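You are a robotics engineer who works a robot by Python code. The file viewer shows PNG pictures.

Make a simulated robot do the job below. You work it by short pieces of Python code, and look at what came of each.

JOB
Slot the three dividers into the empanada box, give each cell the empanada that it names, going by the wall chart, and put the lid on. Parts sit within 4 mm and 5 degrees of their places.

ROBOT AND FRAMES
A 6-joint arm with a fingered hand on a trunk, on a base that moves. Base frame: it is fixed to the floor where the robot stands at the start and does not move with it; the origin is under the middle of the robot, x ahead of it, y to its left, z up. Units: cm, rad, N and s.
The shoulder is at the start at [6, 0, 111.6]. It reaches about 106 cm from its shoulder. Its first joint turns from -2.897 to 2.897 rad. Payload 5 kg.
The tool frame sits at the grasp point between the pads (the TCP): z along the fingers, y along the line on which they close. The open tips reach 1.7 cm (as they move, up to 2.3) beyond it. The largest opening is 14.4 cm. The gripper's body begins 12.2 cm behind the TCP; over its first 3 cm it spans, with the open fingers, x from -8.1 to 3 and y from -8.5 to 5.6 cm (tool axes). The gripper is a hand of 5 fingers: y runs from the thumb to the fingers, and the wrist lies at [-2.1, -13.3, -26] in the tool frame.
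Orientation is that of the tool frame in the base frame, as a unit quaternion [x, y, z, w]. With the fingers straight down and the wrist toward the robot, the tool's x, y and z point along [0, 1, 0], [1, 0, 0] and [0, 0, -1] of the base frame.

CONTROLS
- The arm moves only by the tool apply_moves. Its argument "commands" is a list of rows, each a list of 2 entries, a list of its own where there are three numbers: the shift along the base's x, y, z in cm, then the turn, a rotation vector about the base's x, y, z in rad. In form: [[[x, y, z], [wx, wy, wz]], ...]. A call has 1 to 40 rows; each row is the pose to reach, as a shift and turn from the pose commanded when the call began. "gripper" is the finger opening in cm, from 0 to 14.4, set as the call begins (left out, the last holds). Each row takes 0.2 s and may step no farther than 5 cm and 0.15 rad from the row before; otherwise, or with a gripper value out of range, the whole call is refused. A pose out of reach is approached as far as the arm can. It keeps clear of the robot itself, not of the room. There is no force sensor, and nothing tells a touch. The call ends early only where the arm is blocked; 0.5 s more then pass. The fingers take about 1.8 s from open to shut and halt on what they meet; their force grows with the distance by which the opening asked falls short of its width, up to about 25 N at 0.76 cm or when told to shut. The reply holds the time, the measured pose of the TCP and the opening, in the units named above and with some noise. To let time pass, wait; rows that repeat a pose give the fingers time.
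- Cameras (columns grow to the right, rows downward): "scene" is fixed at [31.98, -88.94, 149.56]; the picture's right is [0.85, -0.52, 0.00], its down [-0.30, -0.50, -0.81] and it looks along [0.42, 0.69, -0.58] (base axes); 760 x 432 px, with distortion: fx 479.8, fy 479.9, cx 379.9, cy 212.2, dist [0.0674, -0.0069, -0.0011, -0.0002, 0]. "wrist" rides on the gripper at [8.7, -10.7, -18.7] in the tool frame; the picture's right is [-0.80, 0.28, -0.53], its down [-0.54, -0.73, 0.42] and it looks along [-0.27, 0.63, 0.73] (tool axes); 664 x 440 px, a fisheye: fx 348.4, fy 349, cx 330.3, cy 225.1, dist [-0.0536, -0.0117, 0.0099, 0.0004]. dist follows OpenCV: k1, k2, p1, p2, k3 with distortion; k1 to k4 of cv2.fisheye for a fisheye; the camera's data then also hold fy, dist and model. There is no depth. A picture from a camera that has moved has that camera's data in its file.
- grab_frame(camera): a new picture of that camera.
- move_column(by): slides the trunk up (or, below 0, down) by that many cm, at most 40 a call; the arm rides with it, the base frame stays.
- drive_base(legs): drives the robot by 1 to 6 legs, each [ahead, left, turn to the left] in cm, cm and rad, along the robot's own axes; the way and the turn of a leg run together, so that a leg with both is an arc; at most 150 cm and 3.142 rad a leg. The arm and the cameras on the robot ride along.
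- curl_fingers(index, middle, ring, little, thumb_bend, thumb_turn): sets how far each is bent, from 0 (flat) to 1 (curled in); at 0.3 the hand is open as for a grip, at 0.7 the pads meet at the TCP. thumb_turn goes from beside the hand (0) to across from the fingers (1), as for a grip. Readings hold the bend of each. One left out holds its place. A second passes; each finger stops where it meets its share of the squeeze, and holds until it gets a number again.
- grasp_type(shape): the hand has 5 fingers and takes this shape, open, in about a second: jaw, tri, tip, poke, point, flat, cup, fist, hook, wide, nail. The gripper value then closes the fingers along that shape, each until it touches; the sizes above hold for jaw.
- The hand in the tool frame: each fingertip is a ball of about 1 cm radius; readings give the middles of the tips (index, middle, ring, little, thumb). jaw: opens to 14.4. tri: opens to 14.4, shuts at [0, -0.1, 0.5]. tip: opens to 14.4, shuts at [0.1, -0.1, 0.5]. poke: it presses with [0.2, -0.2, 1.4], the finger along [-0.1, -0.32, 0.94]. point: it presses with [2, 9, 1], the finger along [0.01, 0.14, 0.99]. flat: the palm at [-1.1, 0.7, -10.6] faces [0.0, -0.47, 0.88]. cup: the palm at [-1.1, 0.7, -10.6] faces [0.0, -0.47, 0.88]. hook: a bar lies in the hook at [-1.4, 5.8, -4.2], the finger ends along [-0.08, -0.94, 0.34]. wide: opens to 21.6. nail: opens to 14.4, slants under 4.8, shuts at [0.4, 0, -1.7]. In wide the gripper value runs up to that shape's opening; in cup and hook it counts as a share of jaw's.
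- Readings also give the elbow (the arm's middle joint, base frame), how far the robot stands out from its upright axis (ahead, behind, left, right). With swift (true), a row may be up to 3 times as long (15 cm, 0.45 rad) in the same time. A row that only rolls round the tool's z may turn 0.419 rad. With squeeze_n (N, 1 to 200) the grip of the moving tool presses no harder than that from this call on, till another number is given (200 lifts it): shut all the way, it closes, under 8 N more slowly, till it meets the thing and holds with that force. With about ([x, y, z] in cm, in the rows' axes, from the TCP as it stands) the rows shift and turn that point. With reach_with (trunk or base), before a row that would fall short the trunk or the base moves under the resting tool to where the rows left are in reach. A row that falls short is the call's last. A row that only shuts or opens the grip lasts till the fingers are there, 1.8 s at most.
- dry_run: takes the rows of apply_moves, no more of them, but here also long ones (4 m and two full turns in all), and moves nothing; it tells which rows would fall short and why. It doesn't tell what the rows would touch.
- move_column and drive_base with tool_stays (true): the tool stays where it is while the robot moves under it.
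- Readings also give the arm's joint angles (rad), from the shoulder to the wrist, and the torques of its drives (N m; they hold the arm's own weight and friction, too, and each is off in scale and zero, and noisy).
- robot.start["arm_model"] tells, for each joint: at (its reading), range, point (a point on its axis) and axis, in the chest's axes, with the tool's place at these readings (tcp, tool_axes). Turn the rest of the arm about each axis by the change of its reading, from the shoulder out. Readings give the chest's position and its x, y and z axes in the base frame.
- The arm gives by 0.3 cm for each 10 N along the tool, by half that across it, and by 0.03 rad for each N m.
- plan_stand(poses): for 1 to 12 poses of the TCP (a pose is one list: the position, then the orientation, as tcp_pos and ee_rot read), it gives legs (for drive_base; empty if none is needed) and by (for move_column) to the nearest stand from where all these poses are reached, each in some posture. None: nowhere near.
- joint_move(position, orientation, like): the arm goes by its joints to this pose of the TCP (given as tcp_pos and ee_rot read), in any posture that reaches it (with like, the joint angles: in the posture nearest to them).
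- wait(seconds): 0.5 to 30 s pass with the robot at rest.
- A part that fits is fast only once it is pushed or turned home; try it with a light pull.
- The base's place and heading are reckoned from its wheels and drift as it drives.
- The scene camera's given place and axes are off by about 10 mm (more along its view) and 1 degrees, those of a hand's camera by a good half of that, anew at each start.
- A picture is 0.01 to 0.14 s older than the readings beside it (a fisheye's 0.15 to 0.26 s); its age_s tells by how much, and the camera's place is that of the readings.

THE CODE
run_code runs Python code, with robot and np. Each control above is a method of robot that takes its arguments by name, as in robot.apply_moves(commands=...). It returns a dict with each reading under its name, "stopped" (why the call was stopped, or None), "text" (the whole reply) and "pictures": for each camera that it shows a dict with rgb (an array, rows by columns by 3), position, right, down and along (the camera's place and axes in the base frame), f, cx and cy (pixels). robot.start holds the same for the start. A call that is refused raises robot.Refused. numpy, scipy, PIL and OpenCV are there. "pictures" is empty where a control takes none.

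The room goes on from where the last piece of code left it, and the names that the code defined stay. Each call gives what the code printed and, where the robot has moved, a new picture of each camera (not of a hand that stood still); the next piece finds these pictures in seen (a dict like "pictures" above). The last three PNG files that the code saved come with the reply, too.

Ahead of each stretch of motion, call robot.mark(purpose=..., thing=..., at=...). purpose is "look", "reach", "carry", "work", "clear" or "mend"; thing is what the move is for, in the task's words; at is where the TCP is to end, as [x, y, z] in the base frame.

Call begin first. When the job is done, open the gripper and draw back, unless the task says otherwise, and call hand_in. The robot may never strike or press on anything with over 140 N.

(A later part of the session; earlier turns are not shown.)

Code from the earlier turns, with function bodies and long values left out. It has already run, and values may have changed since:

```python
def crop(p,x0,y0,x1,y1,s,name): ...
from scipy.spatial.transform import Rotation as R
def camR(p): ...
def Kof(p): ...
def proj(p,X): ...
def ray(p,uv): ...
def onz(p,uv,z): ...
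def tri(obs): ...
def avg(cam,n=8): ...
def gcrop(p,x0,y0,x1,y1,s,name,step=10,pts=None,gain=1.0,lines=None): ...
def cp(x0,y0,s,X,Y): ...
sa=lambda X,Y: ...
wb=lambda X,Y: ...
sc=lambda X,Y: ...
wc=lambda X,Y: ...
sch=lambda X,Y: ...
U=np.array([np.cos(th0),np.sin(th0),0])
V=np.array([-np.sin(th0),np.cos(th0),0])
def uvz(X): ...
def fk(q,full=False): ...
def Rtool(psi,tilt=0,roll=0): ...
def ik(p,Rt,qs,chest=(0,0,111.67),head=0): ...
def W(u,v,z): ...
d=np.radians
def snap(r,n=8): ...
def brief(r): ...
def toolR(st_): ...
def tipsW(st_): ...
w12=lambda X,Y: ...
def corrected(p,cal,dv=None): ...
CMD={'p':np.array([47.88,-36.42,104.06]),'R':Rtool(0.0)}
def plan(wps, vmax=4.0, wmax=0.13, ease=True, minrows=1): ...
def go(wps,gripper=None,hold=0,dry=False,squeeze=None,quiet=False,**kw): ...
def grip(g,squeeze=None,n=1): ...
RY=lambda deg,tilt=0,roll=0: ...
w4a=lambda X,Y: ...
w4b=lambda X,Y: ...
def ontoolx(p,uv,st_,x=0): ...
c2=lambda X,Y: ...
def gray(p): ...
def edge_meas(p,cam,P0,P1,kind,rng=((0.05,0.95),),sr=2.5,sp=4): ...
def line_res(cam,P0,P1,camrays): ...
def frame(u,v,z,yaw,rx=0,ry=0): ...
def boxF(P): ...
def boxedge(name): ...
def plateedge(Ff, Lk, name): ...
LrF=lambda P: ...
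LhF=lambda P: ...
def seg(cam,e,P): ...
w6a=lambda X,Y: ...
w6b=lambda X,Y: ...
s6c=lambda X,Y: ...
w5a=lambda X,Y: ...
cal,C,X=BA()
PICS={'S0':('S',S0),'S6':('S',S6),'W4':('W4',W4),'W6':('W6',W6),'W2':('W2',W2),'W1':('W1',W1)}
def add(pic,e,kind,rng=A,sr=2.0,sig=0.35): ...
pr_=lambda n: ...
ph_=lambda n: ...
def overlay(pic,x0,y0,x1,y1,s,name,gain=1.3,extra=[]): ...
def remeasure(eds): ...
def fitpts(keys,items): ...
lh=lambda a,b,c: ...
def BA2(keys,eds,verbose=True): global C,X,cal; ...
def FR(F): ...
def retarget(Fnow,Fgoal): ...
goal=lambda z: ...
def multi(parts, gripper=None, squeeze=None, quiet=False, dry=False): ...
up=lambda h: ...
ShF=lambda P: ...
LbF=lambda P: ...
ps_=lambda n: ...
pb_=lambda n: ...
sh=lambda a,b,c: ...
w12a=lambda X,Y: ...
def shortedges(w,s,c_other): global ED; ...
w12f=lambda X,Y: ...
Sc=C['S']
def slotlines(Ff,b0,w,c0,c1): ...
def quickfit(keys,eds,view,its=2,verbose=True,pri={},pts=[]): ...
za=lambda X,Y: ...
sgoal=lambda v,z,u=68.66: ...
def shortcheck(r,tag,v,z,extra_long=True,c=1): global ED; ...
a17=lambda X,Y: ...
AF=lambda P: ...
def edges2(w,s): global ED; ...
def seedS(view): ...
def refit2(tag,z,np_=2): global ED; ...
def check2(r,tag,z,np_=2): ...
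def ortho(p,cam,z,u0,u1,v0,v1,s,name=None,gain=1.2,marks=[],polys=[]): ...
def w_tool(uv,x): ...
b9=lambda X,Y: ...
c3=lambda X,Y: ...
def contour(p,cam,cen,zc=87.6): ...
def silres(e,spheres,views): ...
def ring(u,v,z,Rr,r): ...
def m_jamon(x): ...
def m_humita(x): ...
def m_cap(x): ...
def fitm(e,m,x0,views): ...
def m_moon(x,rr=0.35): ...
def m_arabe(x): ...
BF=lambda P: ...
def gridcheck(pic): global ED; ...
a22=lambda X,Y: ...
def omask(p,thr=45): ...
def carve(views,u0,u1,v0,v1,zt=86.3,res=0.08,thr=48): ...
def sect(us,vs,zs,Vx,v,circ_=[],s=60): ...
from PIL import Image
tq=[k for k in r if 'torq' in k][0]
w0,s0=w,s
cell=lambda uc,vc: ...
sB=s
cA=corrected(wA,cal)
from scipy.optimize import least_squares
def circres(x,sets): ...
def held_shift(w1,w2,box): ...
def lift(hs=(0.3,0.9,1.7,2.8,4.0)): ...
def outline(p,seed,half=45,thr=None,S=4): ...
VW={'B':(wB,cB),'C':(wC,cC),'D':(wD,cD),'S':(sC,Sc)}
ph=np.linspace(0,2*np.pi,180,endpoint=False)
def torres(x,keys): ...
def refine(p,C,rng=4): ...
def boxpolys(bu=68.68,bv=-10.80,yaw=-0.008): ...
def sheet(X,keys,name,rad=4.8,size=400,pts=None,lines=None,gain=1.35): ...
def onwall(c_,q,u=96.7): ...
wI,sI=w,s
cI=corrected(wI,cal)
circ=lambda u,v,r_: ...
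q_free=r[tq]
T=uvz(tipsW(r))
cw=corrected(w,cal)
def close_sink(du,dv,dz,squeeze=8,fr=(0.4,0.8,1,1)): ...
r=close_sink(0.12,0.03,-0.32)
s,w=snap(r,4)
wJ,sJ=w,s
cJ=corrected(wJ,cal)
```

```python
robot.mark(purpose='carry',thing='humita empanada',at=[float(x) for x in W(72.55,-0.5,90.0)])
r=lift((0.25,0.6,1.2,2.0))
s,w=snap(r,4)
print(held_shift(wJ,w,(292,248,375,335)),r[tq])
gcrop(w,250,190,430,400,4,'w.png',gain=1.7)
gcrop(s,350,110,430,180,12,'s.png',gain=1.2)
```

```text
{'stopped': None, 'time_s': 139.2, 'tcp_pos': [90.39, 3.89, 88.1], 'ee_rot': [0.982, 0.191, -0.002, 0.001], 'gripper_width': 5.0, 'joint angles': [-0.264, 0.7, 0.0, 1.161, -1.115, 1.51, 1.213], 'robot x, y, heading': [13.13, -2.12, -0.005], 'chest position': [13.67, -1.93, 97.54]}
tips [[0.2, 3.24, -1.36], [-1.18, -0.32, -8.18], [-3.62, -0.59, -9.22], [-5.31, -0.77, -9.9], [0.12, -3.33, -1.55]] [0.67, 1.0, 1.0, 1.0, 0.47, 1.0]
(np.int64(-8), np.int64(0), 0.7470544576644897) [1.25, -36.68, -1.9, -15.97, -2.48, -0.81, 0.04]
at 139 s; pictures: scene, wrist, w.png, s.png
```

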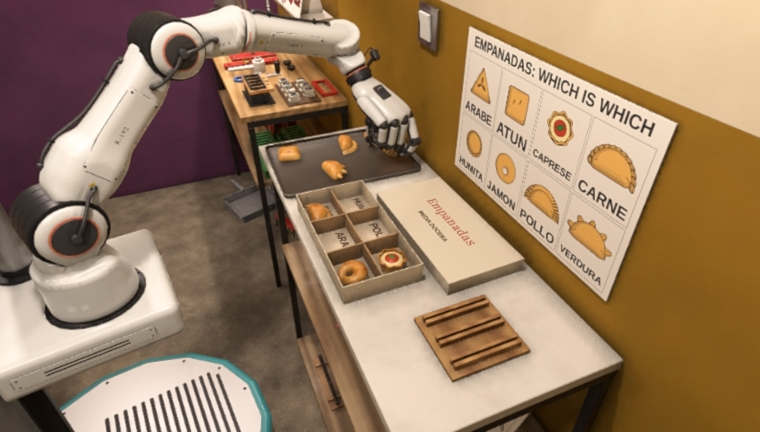

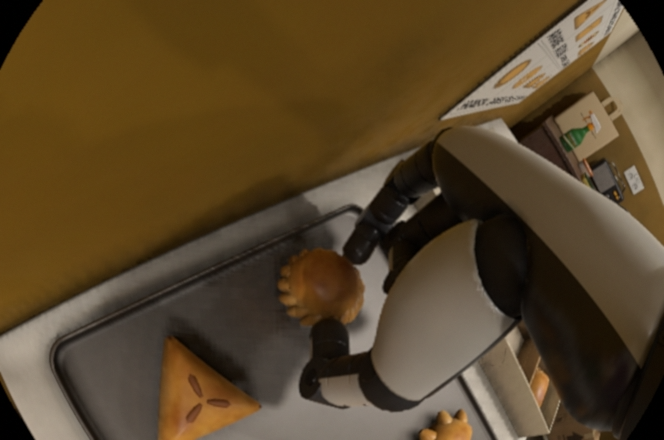

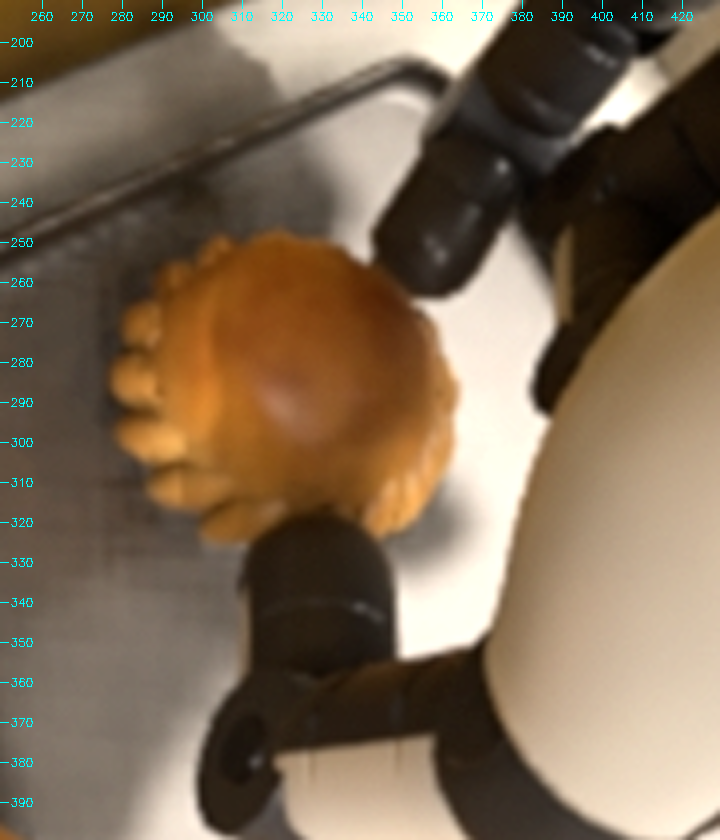

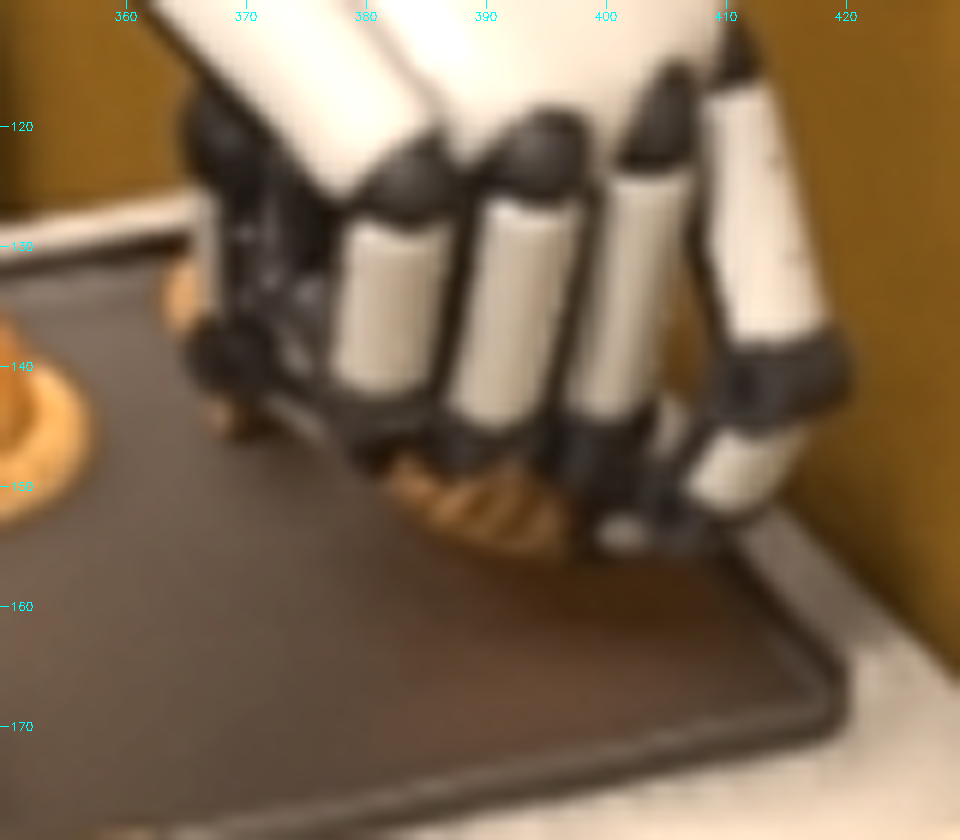

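```python
wK,sK=w,s;cK=corrected(wK,cal)
r=robot.wait(seconds=1.0);brief(r)
s,w=snap(r,6)
print(held_shift(wK,w,(270,240,370,335)))
gcrop(w,260,220,400,350,7,'w.png',gain=1.9)
gcrop(wJ,260,220,400,350,7,'w0.png',gain=1.9)
gcrop(s,360,125,420,175,16,'s.png',gain=1.5)
```

```text
{'stopped': None, 'time_s': 140.2, 'tcp_pos': [90.4, 3.87, 88.14], 'ee_rot': [0.982, 0.19, -0.002, 0.001], 'gripper_width': 5.0, 'joint angles': [-0.264, 0.7, 0.0, 1.159, -1.115, 1.511, 1.213], 'robot x, y, heading': [13.12, -2.12, -0.005], 'chest position': [13.67, -1.93, 97.55]}
tips [[0.2, 3.24, -1.36], [-1.25, -0.29, -8.26], [-3.54, -0.63, -9.19], [-5.14, -0.66, -10.02], [0.12, -3.33, -1.55]] [0.67, 1.0, 1.0, 1.0, 0.47, 1.0]
(np.int64(0), np.int64(0), 0.9947309494018555)
at 140 s; pictures: scene, wrist, w.png, w0.png, s.png
```

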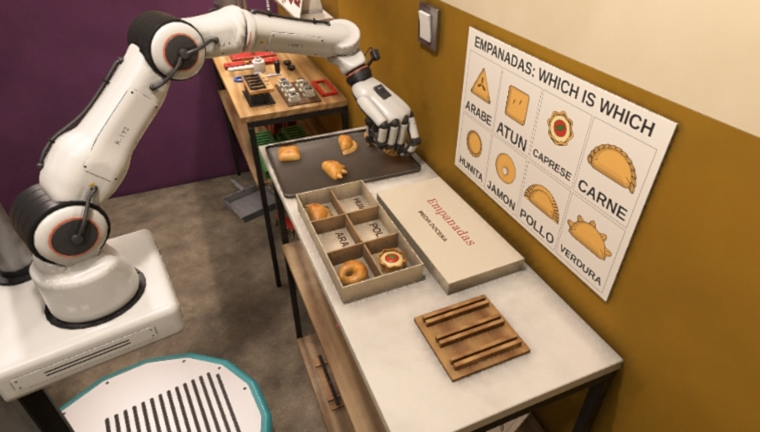

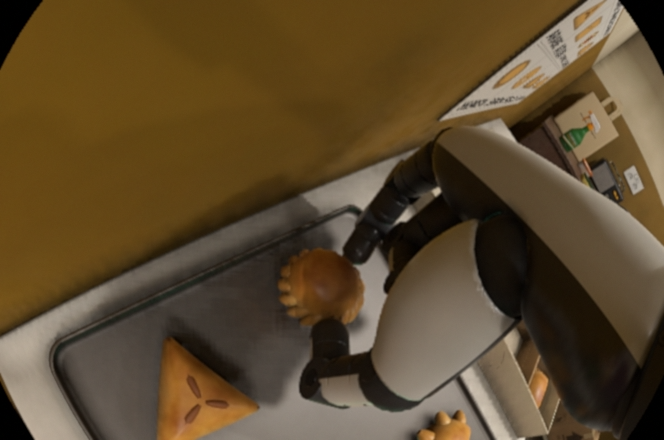

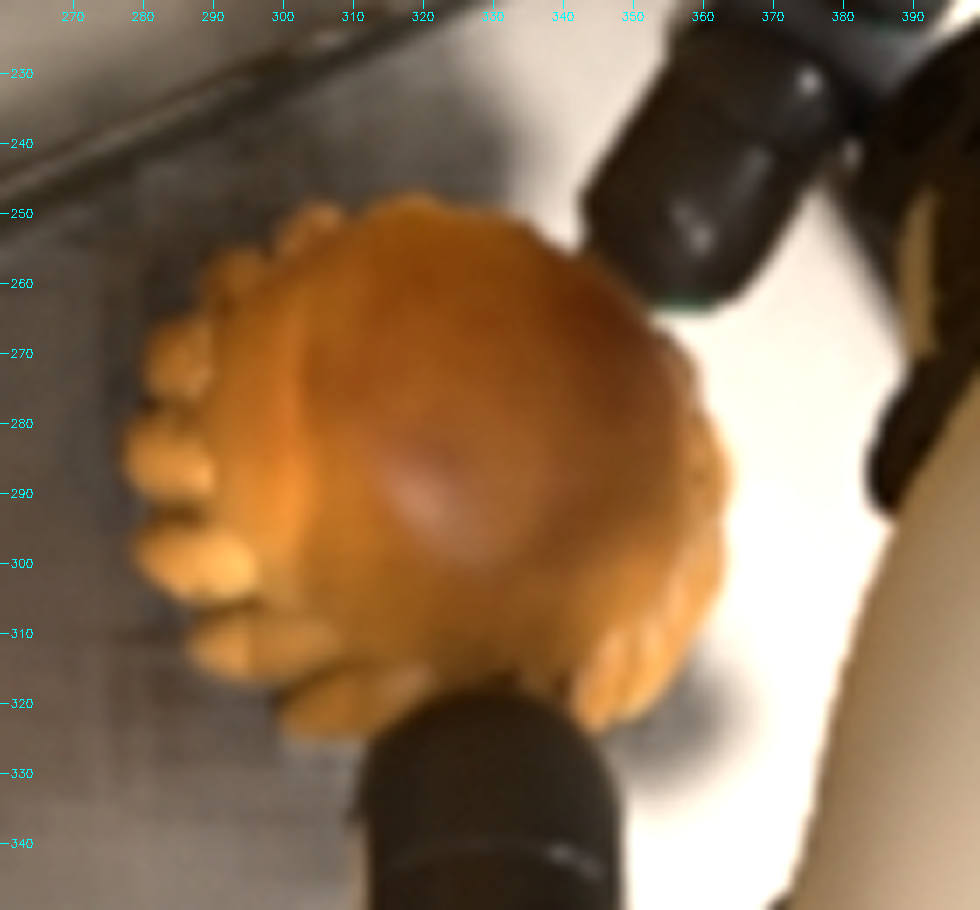

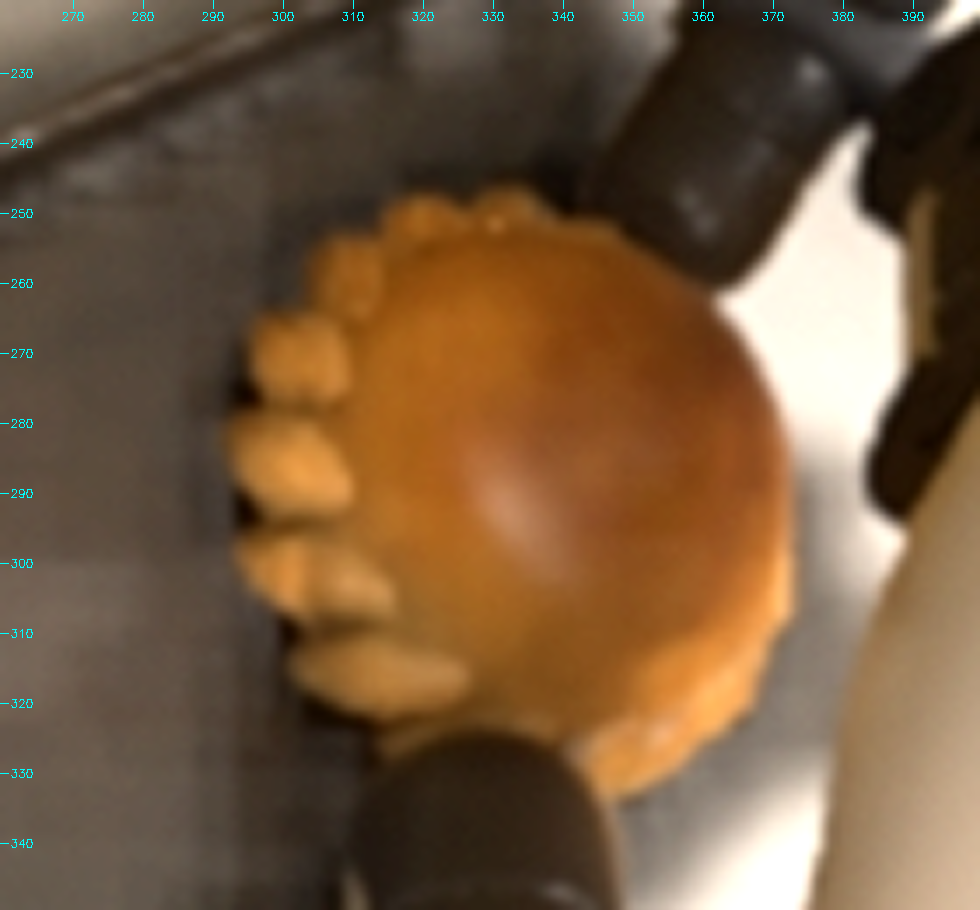

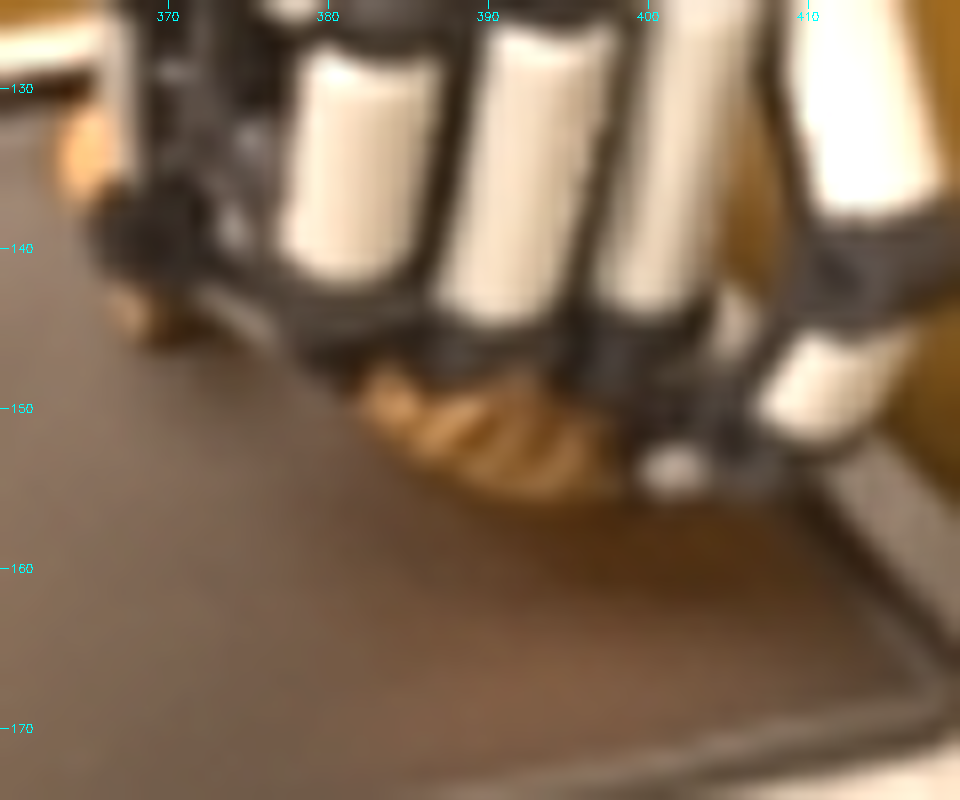

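```python
wK,sK=w,s;cK=corrected(wK,cal)
PK=np.array([cp(260,220,7,*q) for q in [(122,455),(133,555),(186,655),(275,715),(143,350),(203,275),(318,203),(410,195),(735,480),(725,570),(680,680),(610,727),(698,370)]])
PJ=np.array([cp(260,220,7,*q) for q in [(222,440),(233,555),(287,665),(375,745),(248,340),(308,270),(420,195),(510,185),(600,222),(795,580),(755,700),(630,797)]])
SK=np.array([cp(360,125,16,*q) for q in [(360,395),(410,455),(470,490),(545,499),(610,492)]])
SJ=np.array([cp(350,110,12,*q) for q in [(368,555),(400,595),(465,622),(520,625),(565,618)]])
def ringres(cen,rv,Rc,rt,obs):
    Rm=R.from_rotvec(rv).as_matrix();Cc=cen+Rc*(np.cos(ph)[:,None]*Rm[:,0]+np.sin(ph)[:,None]*Rm[:,1]);out=[]
    for c_,P_ in obs:
        D=ray(c_,P_);Q=Cc-c_['position'];out.append(np.sqrt(np.maximum((Q**2).sum(1)[None]-(D@Q.T)**2,0)).min(1)-rt)
    return np.concatenate(out)
fJ=least_squares(lambda x:ringres(W(x[0],x[1],x[2]),[0,0,0],x[3],0.35,[(cJ,PJ),(Sc,SJ)]),[89.3,16.8,86.8,2.55]);print('before',fJ.x.round(2),fJ.fun.round(2))
fK=least_squares(lambda x:ringres(W(x[0],x[1],x[2]),x[3]*U+x[4]*V,fJ.x[3],0.35,[(cK,PK),(Sc,SK)]),[89.8,17.2,88.8,-0.1,0.2]);print('now',fK.x.round(2),fK.fun.round(2))
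for nm,st,X,rv in (('J',wJ['state'],W(*fJ.x[:3]),np.zeros(3)),('K',wK['state'],W(*fK.x[:3]),fK.x[3]*U+fK.x[4]*V)):
    Rm=toolR(st);print(nm,'centre in tool',(Rm.T@(X-np.array(st['tcp_pos']))).round(2),'tilt in tool deg',np.degrees(Rm.T@rv).round(1))
```

```text
before [89.63 17.09 87.25  2.53] [ 0.05  0.11  0.12  0.06 -0.02 -0.16 -0.08  0.02 -0.    0.12  0.12  0.1  -0.19 -0.1   0.05  0.07  0.08]
now [90.04 17.23 88.35 -0.14  0.22] [-0.01  0.05  0.07 -0.07 -0.01 -0.08 -0.01 -0.02  0.04 -0.04  0.01 -0.1   0.04 -0.35 -0.11  0.21  0.12 -0.12]
J centre in tool [ 0.67 -0.3  -1.07] tilt in tool deg [0. 0. 0.]
K centre in tool [ 1.28 -0.03 -0.22] tilt in tool deg [ -0.6 -15.   -0. ]
at 140 s; pictures: none, as the robot has not moved
```

```python
for z in (86.65,86.8,86.95):
    g=least_squares(lambda x:ringres(W(x[0],x[1],z),[0,0,0],x[2],0.35,[(cJ,PJ)]),[89.3,16.8,2.55])
    st=wJ['state'];print(z,g.x.round(2),(toolR(st).T@(W(g.x[0],g.x[1],z)-np.array(st['tcp_pos']))).round(2),g.fun.round(2))
st=wK['state'];print(proj(cK,tipsW(st)[[0,4]]))
def ballcirc(c_,X,r_):
    n=X-c_['position'];n/=np.linalg.norm(n);a=np.cross(n,[0,0,1.]);a/=np.linalg.norm(a);b=np.cross(n,a)
    return proj(c_,X+r_*(np.cos(ph)[:,None]*a+np.sin(ph)[:,None]*b))
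T=tipsW(st)
gcrop(wK,290,220,400,365,7,'w.png',gain=2.6,lines=[ballcirc(cK,T[0],0.92),ballcirc(cK,T[4],1.05)])
st=w0['state'];T=tipsW(st)
gcrop(w0,290,220,400,365,7,'w0.png',gain=2.2,lines=[ballcirc(cA,T[0],0.92),ballcirc(cA,T[4],1.05)])
```

```text
86.65 [89.48 16.67  2.68] [ 0.32 -0.01 -0.47] [ 0.05  0.08  0.05 -0.04 -0.   -0.13 -0.03  0.07  0.02  0.03 -0.   -0.06]
86.8 [89.49 16.78  2.65] [ 0.39 -0.1  -0.62] [ 0.05  0.08  0.05 -0.04 -0.   -0.13 -0.03  0.07  0.02  0.03 -0.   -0.06]
86.95 [89.51 16.89  2.63] [ 0.46 -0.2  -0.77] [ 0.05  0.08  0.05 -0.04 -0.   -0.13 -0.03  0.07  0.02  0.03 -0.   -0.06]
[[358.44 250.2 ]
 [332.71 337.76]]
at 140 s; pictures: w.png, w0.png
```

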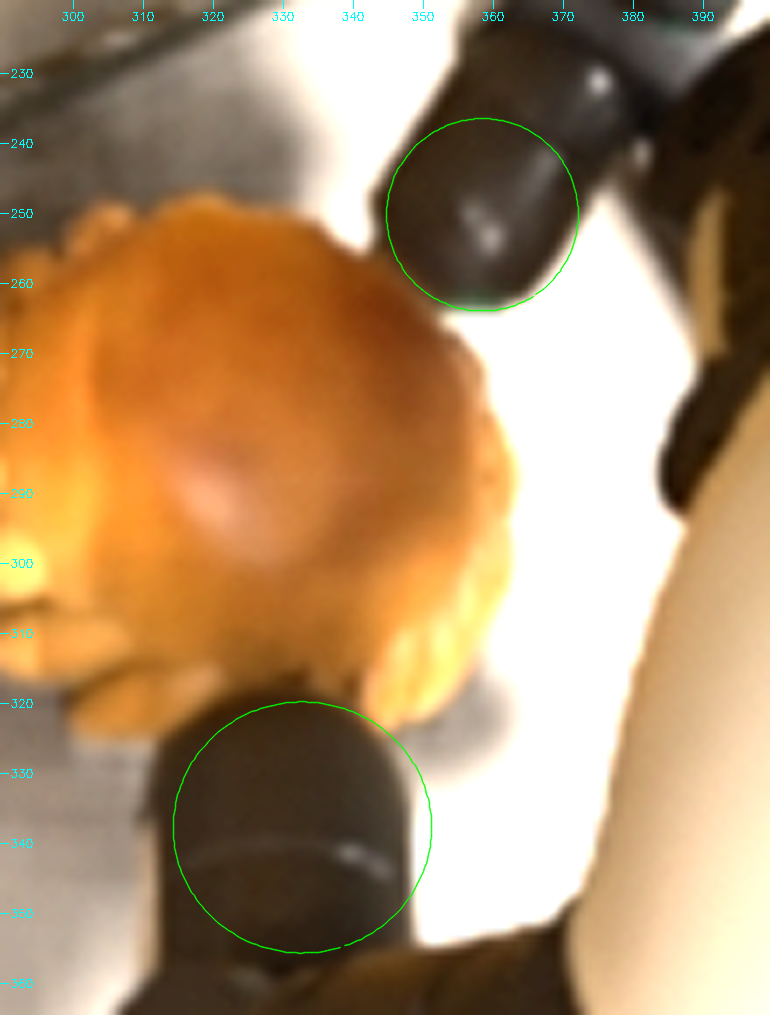

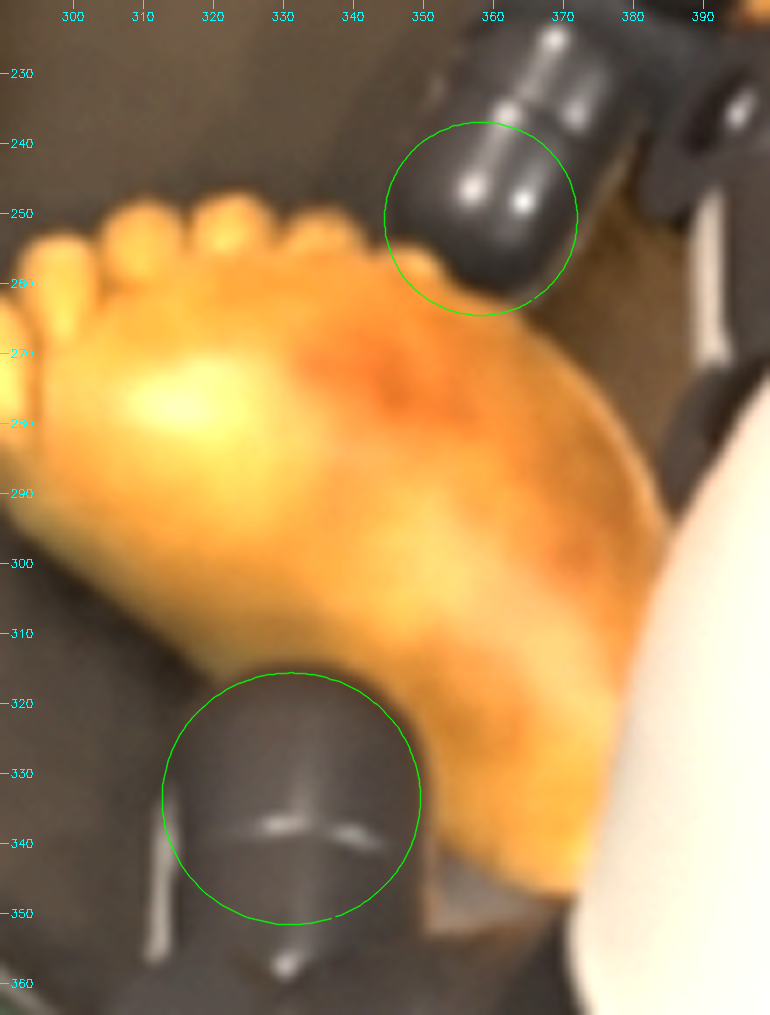

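```python
def ontx(c_,st,q,x):
    Rm=toolR(st);P=np.array(st['tcp_pos']);o=Rm.T@(c_['position']-P);v=Rm.T@ray(c_,np.array(q,float))[0];return o+v*(x-o[0])/v[0]
st=sB['state']
for nm,q,x in (('little DIP',(320,190.2),-5.5),('little PIP',(337.5,193.5),-5.9),('thumb IP',(289.8,204.5),0.2),('thumb ball',(301.5,203),0.15)):
    X=ontx(Sc,st,q,x);print(nm,X.round(2),'rolled 25: z',(R.from_rotvec([0,d(25),0]).apply(X)).round(2))
st=sJ['state']
for nm,q,x in (('little PIP',cp(350,110,12,385,500),-5.9),('ring PIP',cp(350,110,12,490,535),-3.7),('middle PIP',cp(350,110,12,595,535),-1.3),('index PIP',cp(350,110,12,780,455),1.2),('index DIP',cp(350,110,12,690,595),0.5)):
    X=ontx(Sc,st,q,x);print(nm,X.round(2),(R.from_rotvec([0,d(25),0]).apply(X)).round(2))
Rr=RY(-58,0,25)
oc=np.array([1.05,0,-0.3])
tgtc=W(72.55+0.15,-0.45,0)
p=tgtc-Rr@oc;p[2]=90.0;print(uvz(p),uvz(p+Rr@oc))
for nm,X in (('idx',[0.1,3.85,-0.9]),('thumb',[0.15,-3.95,-1.0]),('IP',[0.2,-6.5,-2.1])): print(nm,uvz(p+Rr@np.array(X))[0].round(2))
multi([([(W(88,15.5,92.2),RY(-60,0,6)),(W(76,3,94),RY(-58,0,23)),(p+[0,0,2],Rr),(p,Rr)],dict(vmax=3))],dry=True)
```

```text
little DIP [-5.5  -1.54 -7.08] rolled 25: z [-7.98 -1.54 -4.09]
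little PIP [-5.9   1.97 -5.32] rolled 25: z [-7.6   1.97 -2.33]
thumb IP [ 0.2  -6.06 -1.9 ] rolled 25: z [-0.62 -6.06 -1.81]
thumb ball [ 0.15 -3.53 -1.4 ] rolled 25: z [-0.46 -3.53 -1.33]
little PIP [-5.9   1.48 -5.56] [-7.7   1.48 -2.55]
ring PIP [-3.7   2.55 -4.13] [-5.1   2.55 -2.18]
middle PIP [-1.3   3.54 -3.39] [-2.61  3.54 -2.53]
index PIP [ 1.2   6.42 -5.11] [-1.07  6.42 -5.14]
index DIP [ 0.5   4.79 -1.57] [-0.21  4.79 -1.63]
[[72.   -0.89 90.  ]] [[72.7  -0.45 90.72]]
idx [73.79 -4.31 90.86]
thumb [69.66  2.31 90.97]
IP [67.96  4.25 91.99]
12 every row is in reach
fingertips at the last pose, as now bent (base frame): [[72.1, -14.1, 91.4], [66.9, -12.6, 97.0], [64.5, -13.3, 96.9], [62.7, -14.0, 96.9], [69.4, -8.2, 91.5]]
at 140 s; pictures: scene, wrist
```

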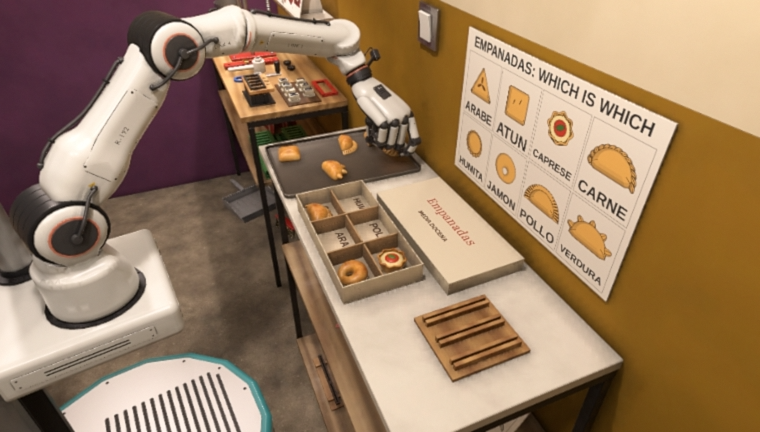

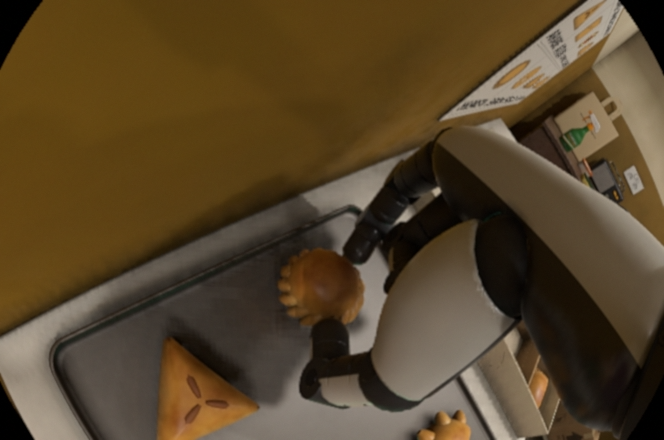

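```python
pH,RH=p.copy(),Rr
robot.mark(purpose='carry',thing='humita empanada',at=[float(x) for x in pH])
r=multi([([(W(88.3,16.0,90.8),RY(-60,0,4)),(W(84.5,12,92.8),RY(-59,0,13)),(W(75,2,93.0),RY(-58,0,23)),(pH+[0,0,1.3],RH)],dict(vmax=2.2,wmax=0.06))])
s,w=snap(r,6)
print(held_shift(wK,w,(270,240,370,335)),r[tq],uvz(tipsW(r))[[0,4]].round(2).tolist())
cw=corrected(w,cal)
gcrop(w,240,200,420,400,4,'w.png',gain=1.7)
gcrop(s,300,140,400,240,9,'s.png',gain=1.2)
zc=(np.array(r['tcp_pos'])+toolR(r)@oc)[2]
Image.fromarray(np.hstack([ortho(w,cw,z,66,79,-8,7,40,None,gain=1.6,polys=[cell(72.6,-0.5)]) for z in (90.0,zc)])).save('o.png')
```

```text
{'stopped': None, 'time_s': 144.4, 'tcp_pos': [71.32, -10.93, 91.49], 'ee_rot': [0.956, 0.203, 0.21, -0.044], 'gripper_width': 4.3, 'joint angles': [0.054, -0.166, 0.0, 2.307, -1.056, 0.592, 1.794], 'robot x, y, heading': [13.13, -2.12, -0.005], 'chest position': [13.54, -1.89, 97.62]}
tips [[0.19, 3.26, -1.5], [-1.25, -0.29, -8.26], [-3.52, -0.58, -9.28], [-5.14, -0.66, -10.02], [0.18, -3.3, -1.81]] [0.68, 1.0, 1.0, 1.0, 0.48, 1.0]
uvz [72.15 -0.77 91.49] err [0.16 0.09 0.19] [-0.0027, 0.0033, 0.0011] 15 rows
(np.int64(1), np.int64(-2), 0.8529543876647949) [1.48, -16.47, -2.06, -15.36, -1.2, -0.83, -0.25] [[73.49, -3.78, 92.94], [69.89, 1.71, 93.21]]
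at 144 s; pictures: scene, wrist, w.png, s.png, o.png
```

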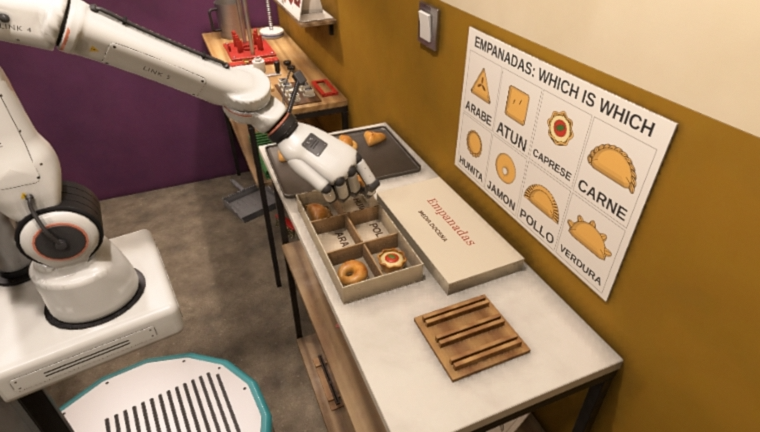

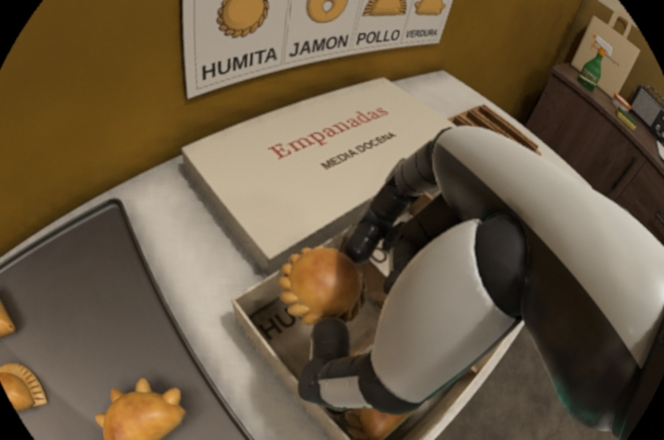

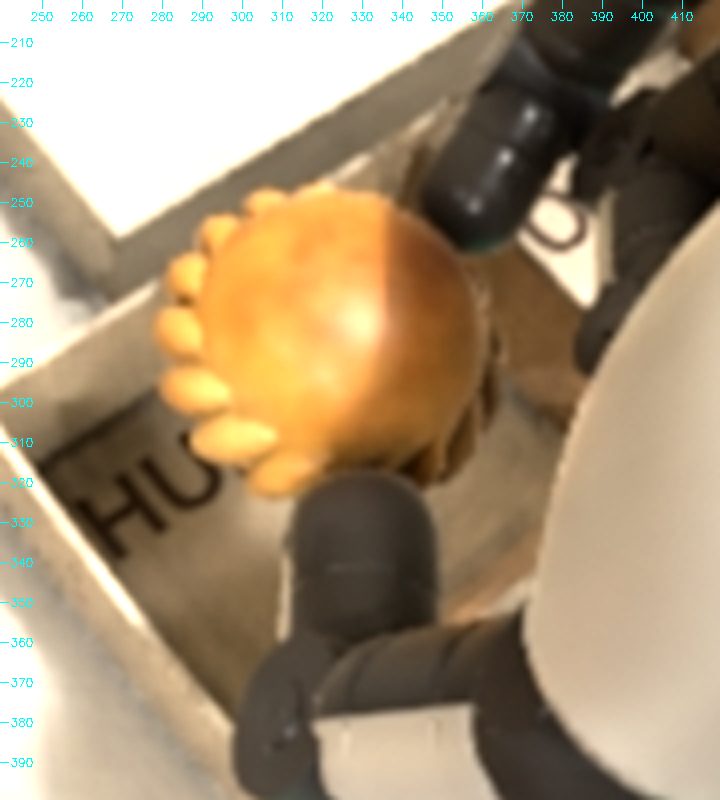

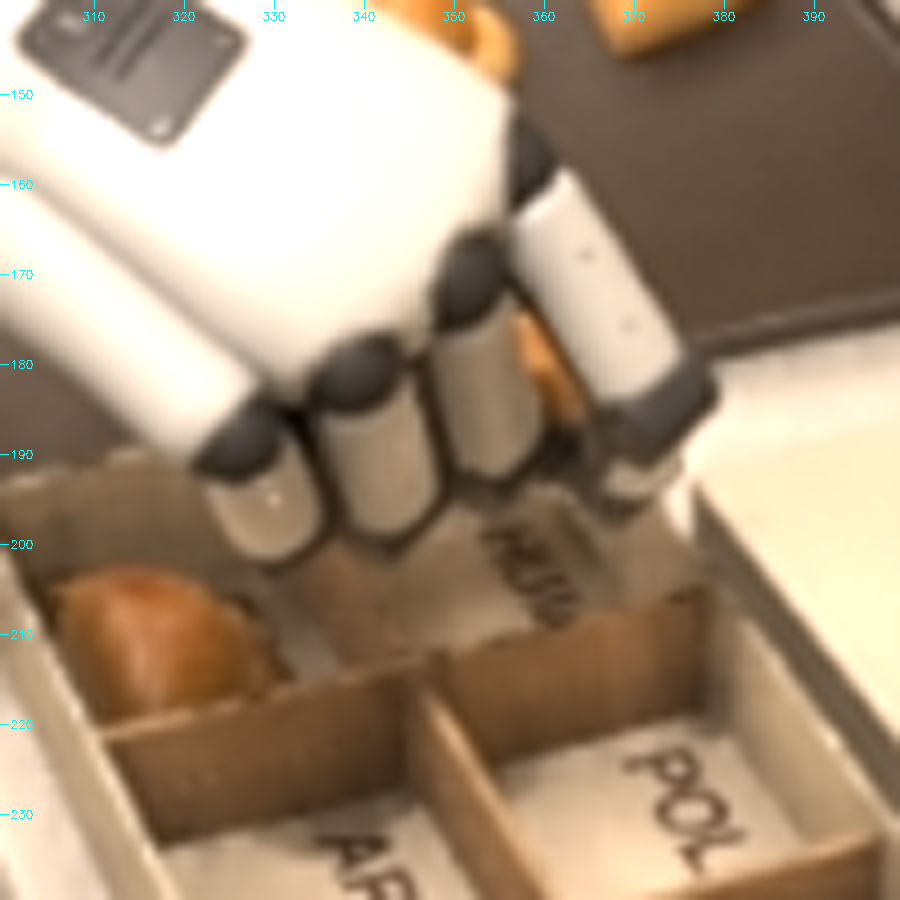

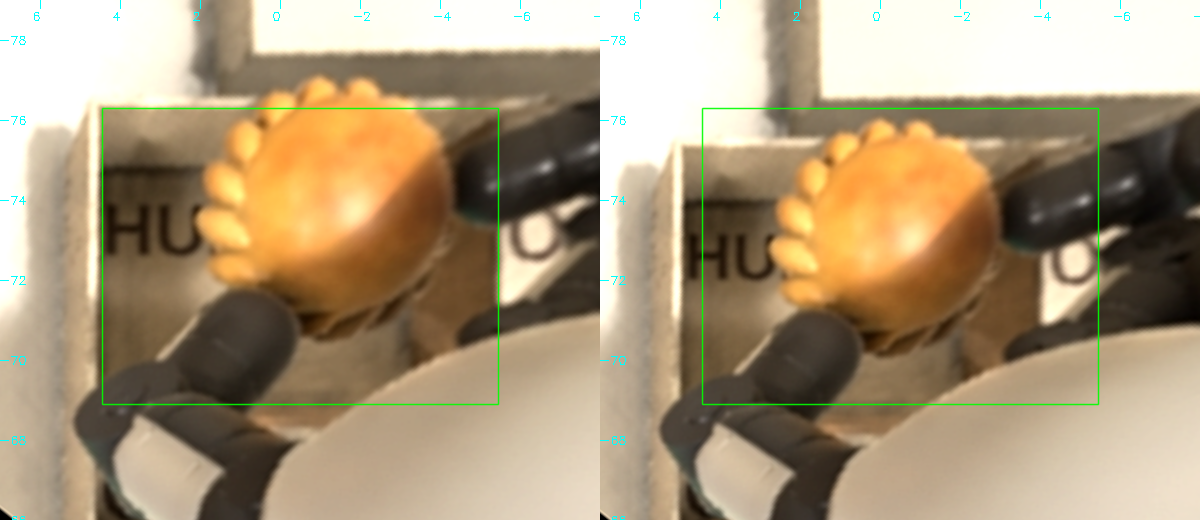

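```python
q_free=r[tq]
r=go([(W(71.8,-0.92,89.92),RH)],vmax=0.8)
print(q_free,r[tq],uvz(tipsW(r))[[0,4]].round(2).tolist())
P_=uvz(np.array(r['tcp_pos']))[0]
if 89.85<P_[2]<90.3 and abs(P_[0]-71.9)<0.25:
    robot.mark(purpose='clear',thing='humita empanada',at=[float(x) for x in CMD['p']])
    r=grip(5.5,n=3)
s,w=snap(r,4)
print(r[tq],uvz(tipsW(r))[[0,4]].round(2).tolist())
gcrop(w,240,200,420,400,4,'w.png',gain=1.7)
gcrop(s,300,140,400,240,9,'s.png',gain=1.2)
```

```text
{'stopped': None, 'time_s': 145.5, 'tcp_pos': [71.09, -10.91, 90.01], 'ee_rot': [0.956, 0.202, 0.21, -0.044], 'gripper_width': 4.3, 'joint angles': [0.058, -0.15, 0.0, 2.334, -1.112, 0.557, 1.876], 'robot x, y, heading': [13.13, -2.12, -0.005], 'chest position': [13.54, -1.9, 97.62]}
tips [[0.19, 3.26, -1.5], [-1.25, -0.29, -8.26], [-3.5, -0.57, -9.24], [-5.14, -0.66, -10.02], [0.18, -3.3, -1.81]] [0.68, 1.0, 1.0, 1.0, 0.48, 1.0]
uvz [71.92 -0.78 90.01] err [0.14 0.12 0.09] [-0.0023, 0.0034, -0.0008] 4 rows
[1.48, -16.47, -2.06, -15.36, -1.2, -0.83, -0.25] [0.65, -15.7, -1.73, -16.01, -1.22, -0.85, -0.06] [[73.26, -3.79, 91.45], [69.67, 1.7, 91.73]]
{'stopped': None, 'time_s': 147.2, 'tcp_pos': [71.08, -10.91, 90.03], 'ee_rot': [0.956, 0.202, 0.21, -0.043], 'gripper_width': 5.47, 'joint angles': [0.058, -0.15, 0.0, 2.334, -1.112, 0.559, 1.876], 'robot x, y, heading': [13.13, -2.12, -0.005], 'chest position': [13.53, -1.9, 97.62]}
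tips [[0.12, 3.79, -1.02], [-1.17, -0.47, -6.71], [-3.45, -0.97, -7.88], [-5.19, -1.06, -8.71], [0.09, -3.88, -1.27]] [0.61, 0.93, 0.95, 0.96, 0.48, 1.0]
[0.03, -16.15, -1.38, -15.91, -1.37, -0.93, 0.01] [[73.64, -4.17, 91.02], [69.47, 2.27, 91.21]]
at 147 s; pictures: scene, wrist, w.png, s.png
```

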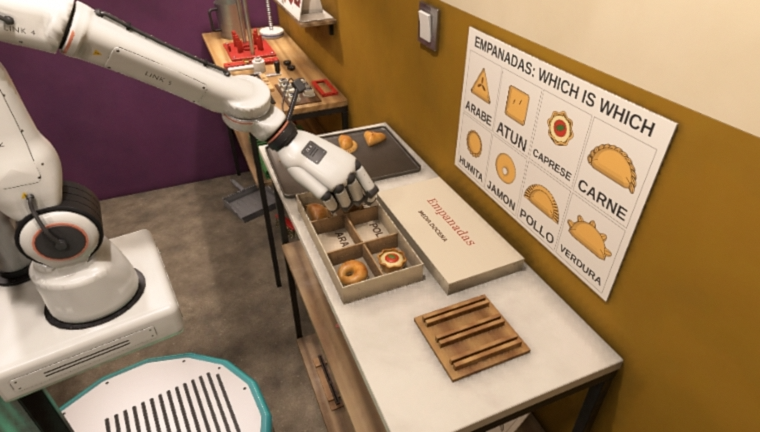

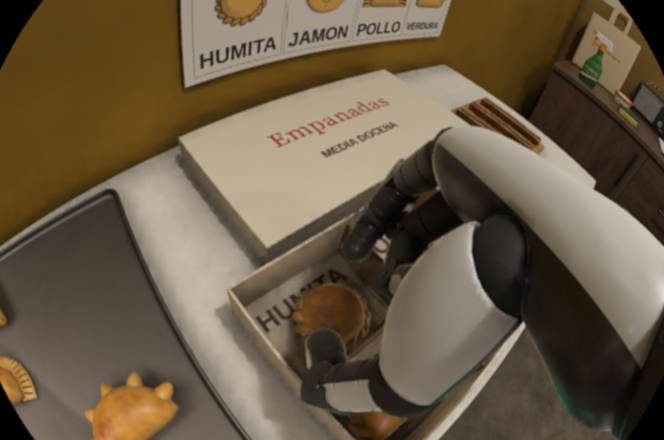

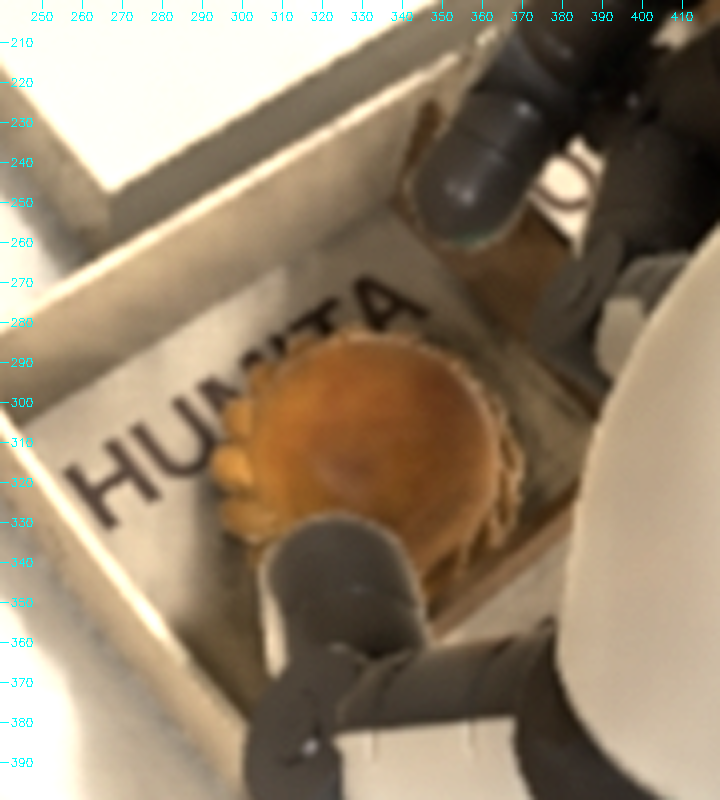

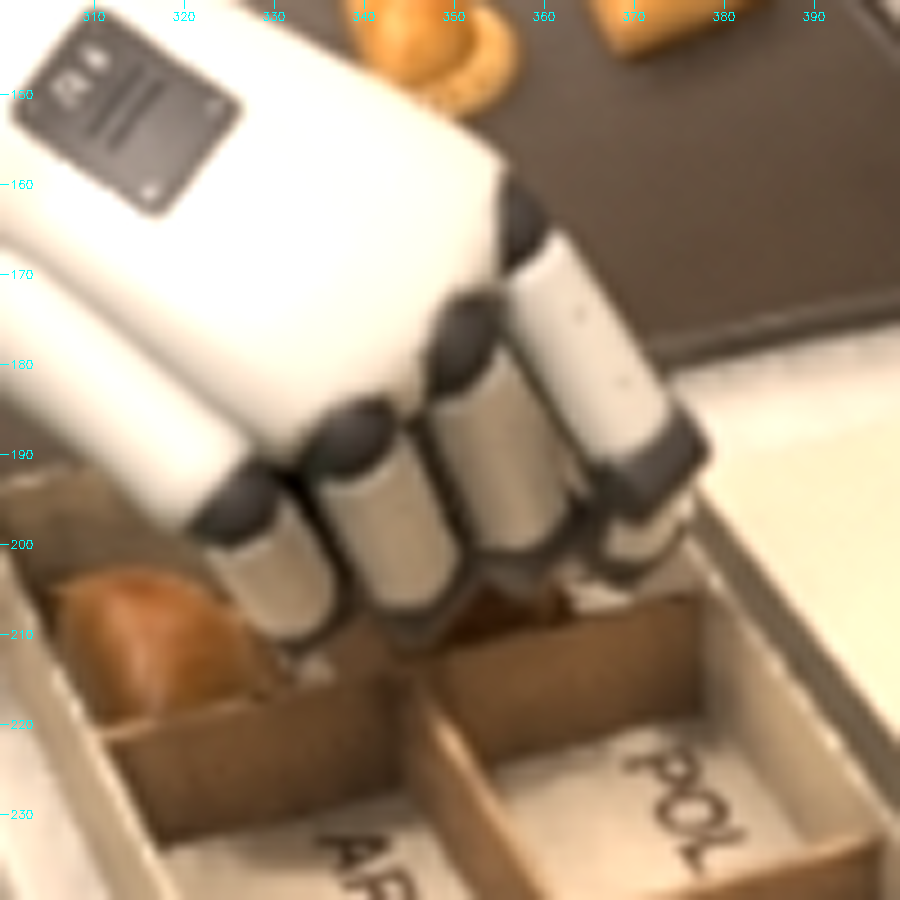

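```python
P1,P2,P3=np.array([86.15,24.6]),np.array([87.3,31.2]),np.array([92.45,26.9])
def arabe_pose(P1,P2,P3,z,tilt=2,roll=7):
    e=(P3-P1)/np.linalg.norm(P3-P1);F=P1+e*((P2-P1)@e);ax=F-P2;yaw=np.degrees(np.arctan2(ax[1],ax[0]));m=(F+P2)/2
    Rr=RY(yaw,tilt,roll);p=W(m[0],m[1],0)-Rr@np.array([0.2,-0.03,-0.25]);p[2]=z
    print('altitude',np.linalg.norm(ax).round(2),'yaw',round(yaw,1),'tcp',uvz(p)[0].round(2));return p,Rr
pA,RA=arabe_pose(P1,P2,P3,86.5)
robot.mark(purpose='reach',thing='arabe empanada',at=[float(x) for x in pA])
r=multi([([(W(71.9,-0.8,92.0),RY(-58,0,24)),(W(75,5,94.0),RY(-61,0,19)),(W(86.3,26,93.2),RY(-69,1.6,8)),(pA-0.12*U-0.15*V+[0,0,3.6],RA)],dict(vmax=3.5))],gripper=5.4)
s,w=snap(r,6)
print(r[tq],uvz(tipsW(r))[[0,4]].round(2).tolist())
wL,sL=w,s;cL=corrected(wL,cal);VW['L']=(wL,cL)
gcrop(w,240,200,420,400,5,'w.png',gain=1.7)
ortho(wL,cL,86.6,83,96,21,37,60,'o.png',gain=1.7,polys=[[P1,P2,P3,P1]])
gcrop(s,280,160,440,310,6,'s.png',gain=1.1)
PICS['g4']=('S',s);gridcheck('g4')
```

```text
altitude 5.81 yaw -69.9 tcp [88.14 28.4  86.5 ]
{'stopped': None, 'time_s': 150.6, 'tcp_pos': [91.2, 15.59, 90.16], 'ee_rot': [0.993, 0.104, 0.059, -0.022], 'gripper_width': 5.41, 'joint angles': [-0.421, 0.831, 0.0, 0.89, -1.176, 1.775, 1.354], 'robot x, y, heading': [13.12, -2.12, -0.005], 'chest position': [13.76, -1.77, 97.56]}
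tips [[0.02, 3.76, -1.12], [-1.17, -0.47, -6.71], [-3.5, -1.02, -7.76], [-5.19, -1.06, -8.71], [0.09, -3.88, -1.27]] [0.62, 0.93, 0.95, 0.96, 0.48, 1.0]
uvz [88.09 28.28 90.16] err [0.07 0.03 0.06] [-0.0035, -0.0006, 0.002] 13 rows
[1.58, -37.98, -2.1, -14.85, -2.33, -1.12, 0.06] [[89.29, 24.68, 91.16], [86.71, 31.87, 91.55]]
{'bu': np.float64(68.682), 'bv': np.float64(-10.813), 'byaw': np.float64(-0.007), 'Av': np.float64(-5.623), 'Ayaw': np.float64(-0.004), 'Az': np.float64(-0.011), 'Bv': np.float64(-15.776), 'Byaw': np.float64(0.015), 'Bz': np.float64(0.005), 'Lbu': np.float64(68.615), 'Lbyaw': np.float64(0.004)}
at 151 s; pictures: scene, wrist, w.png, o.png, s.png
```

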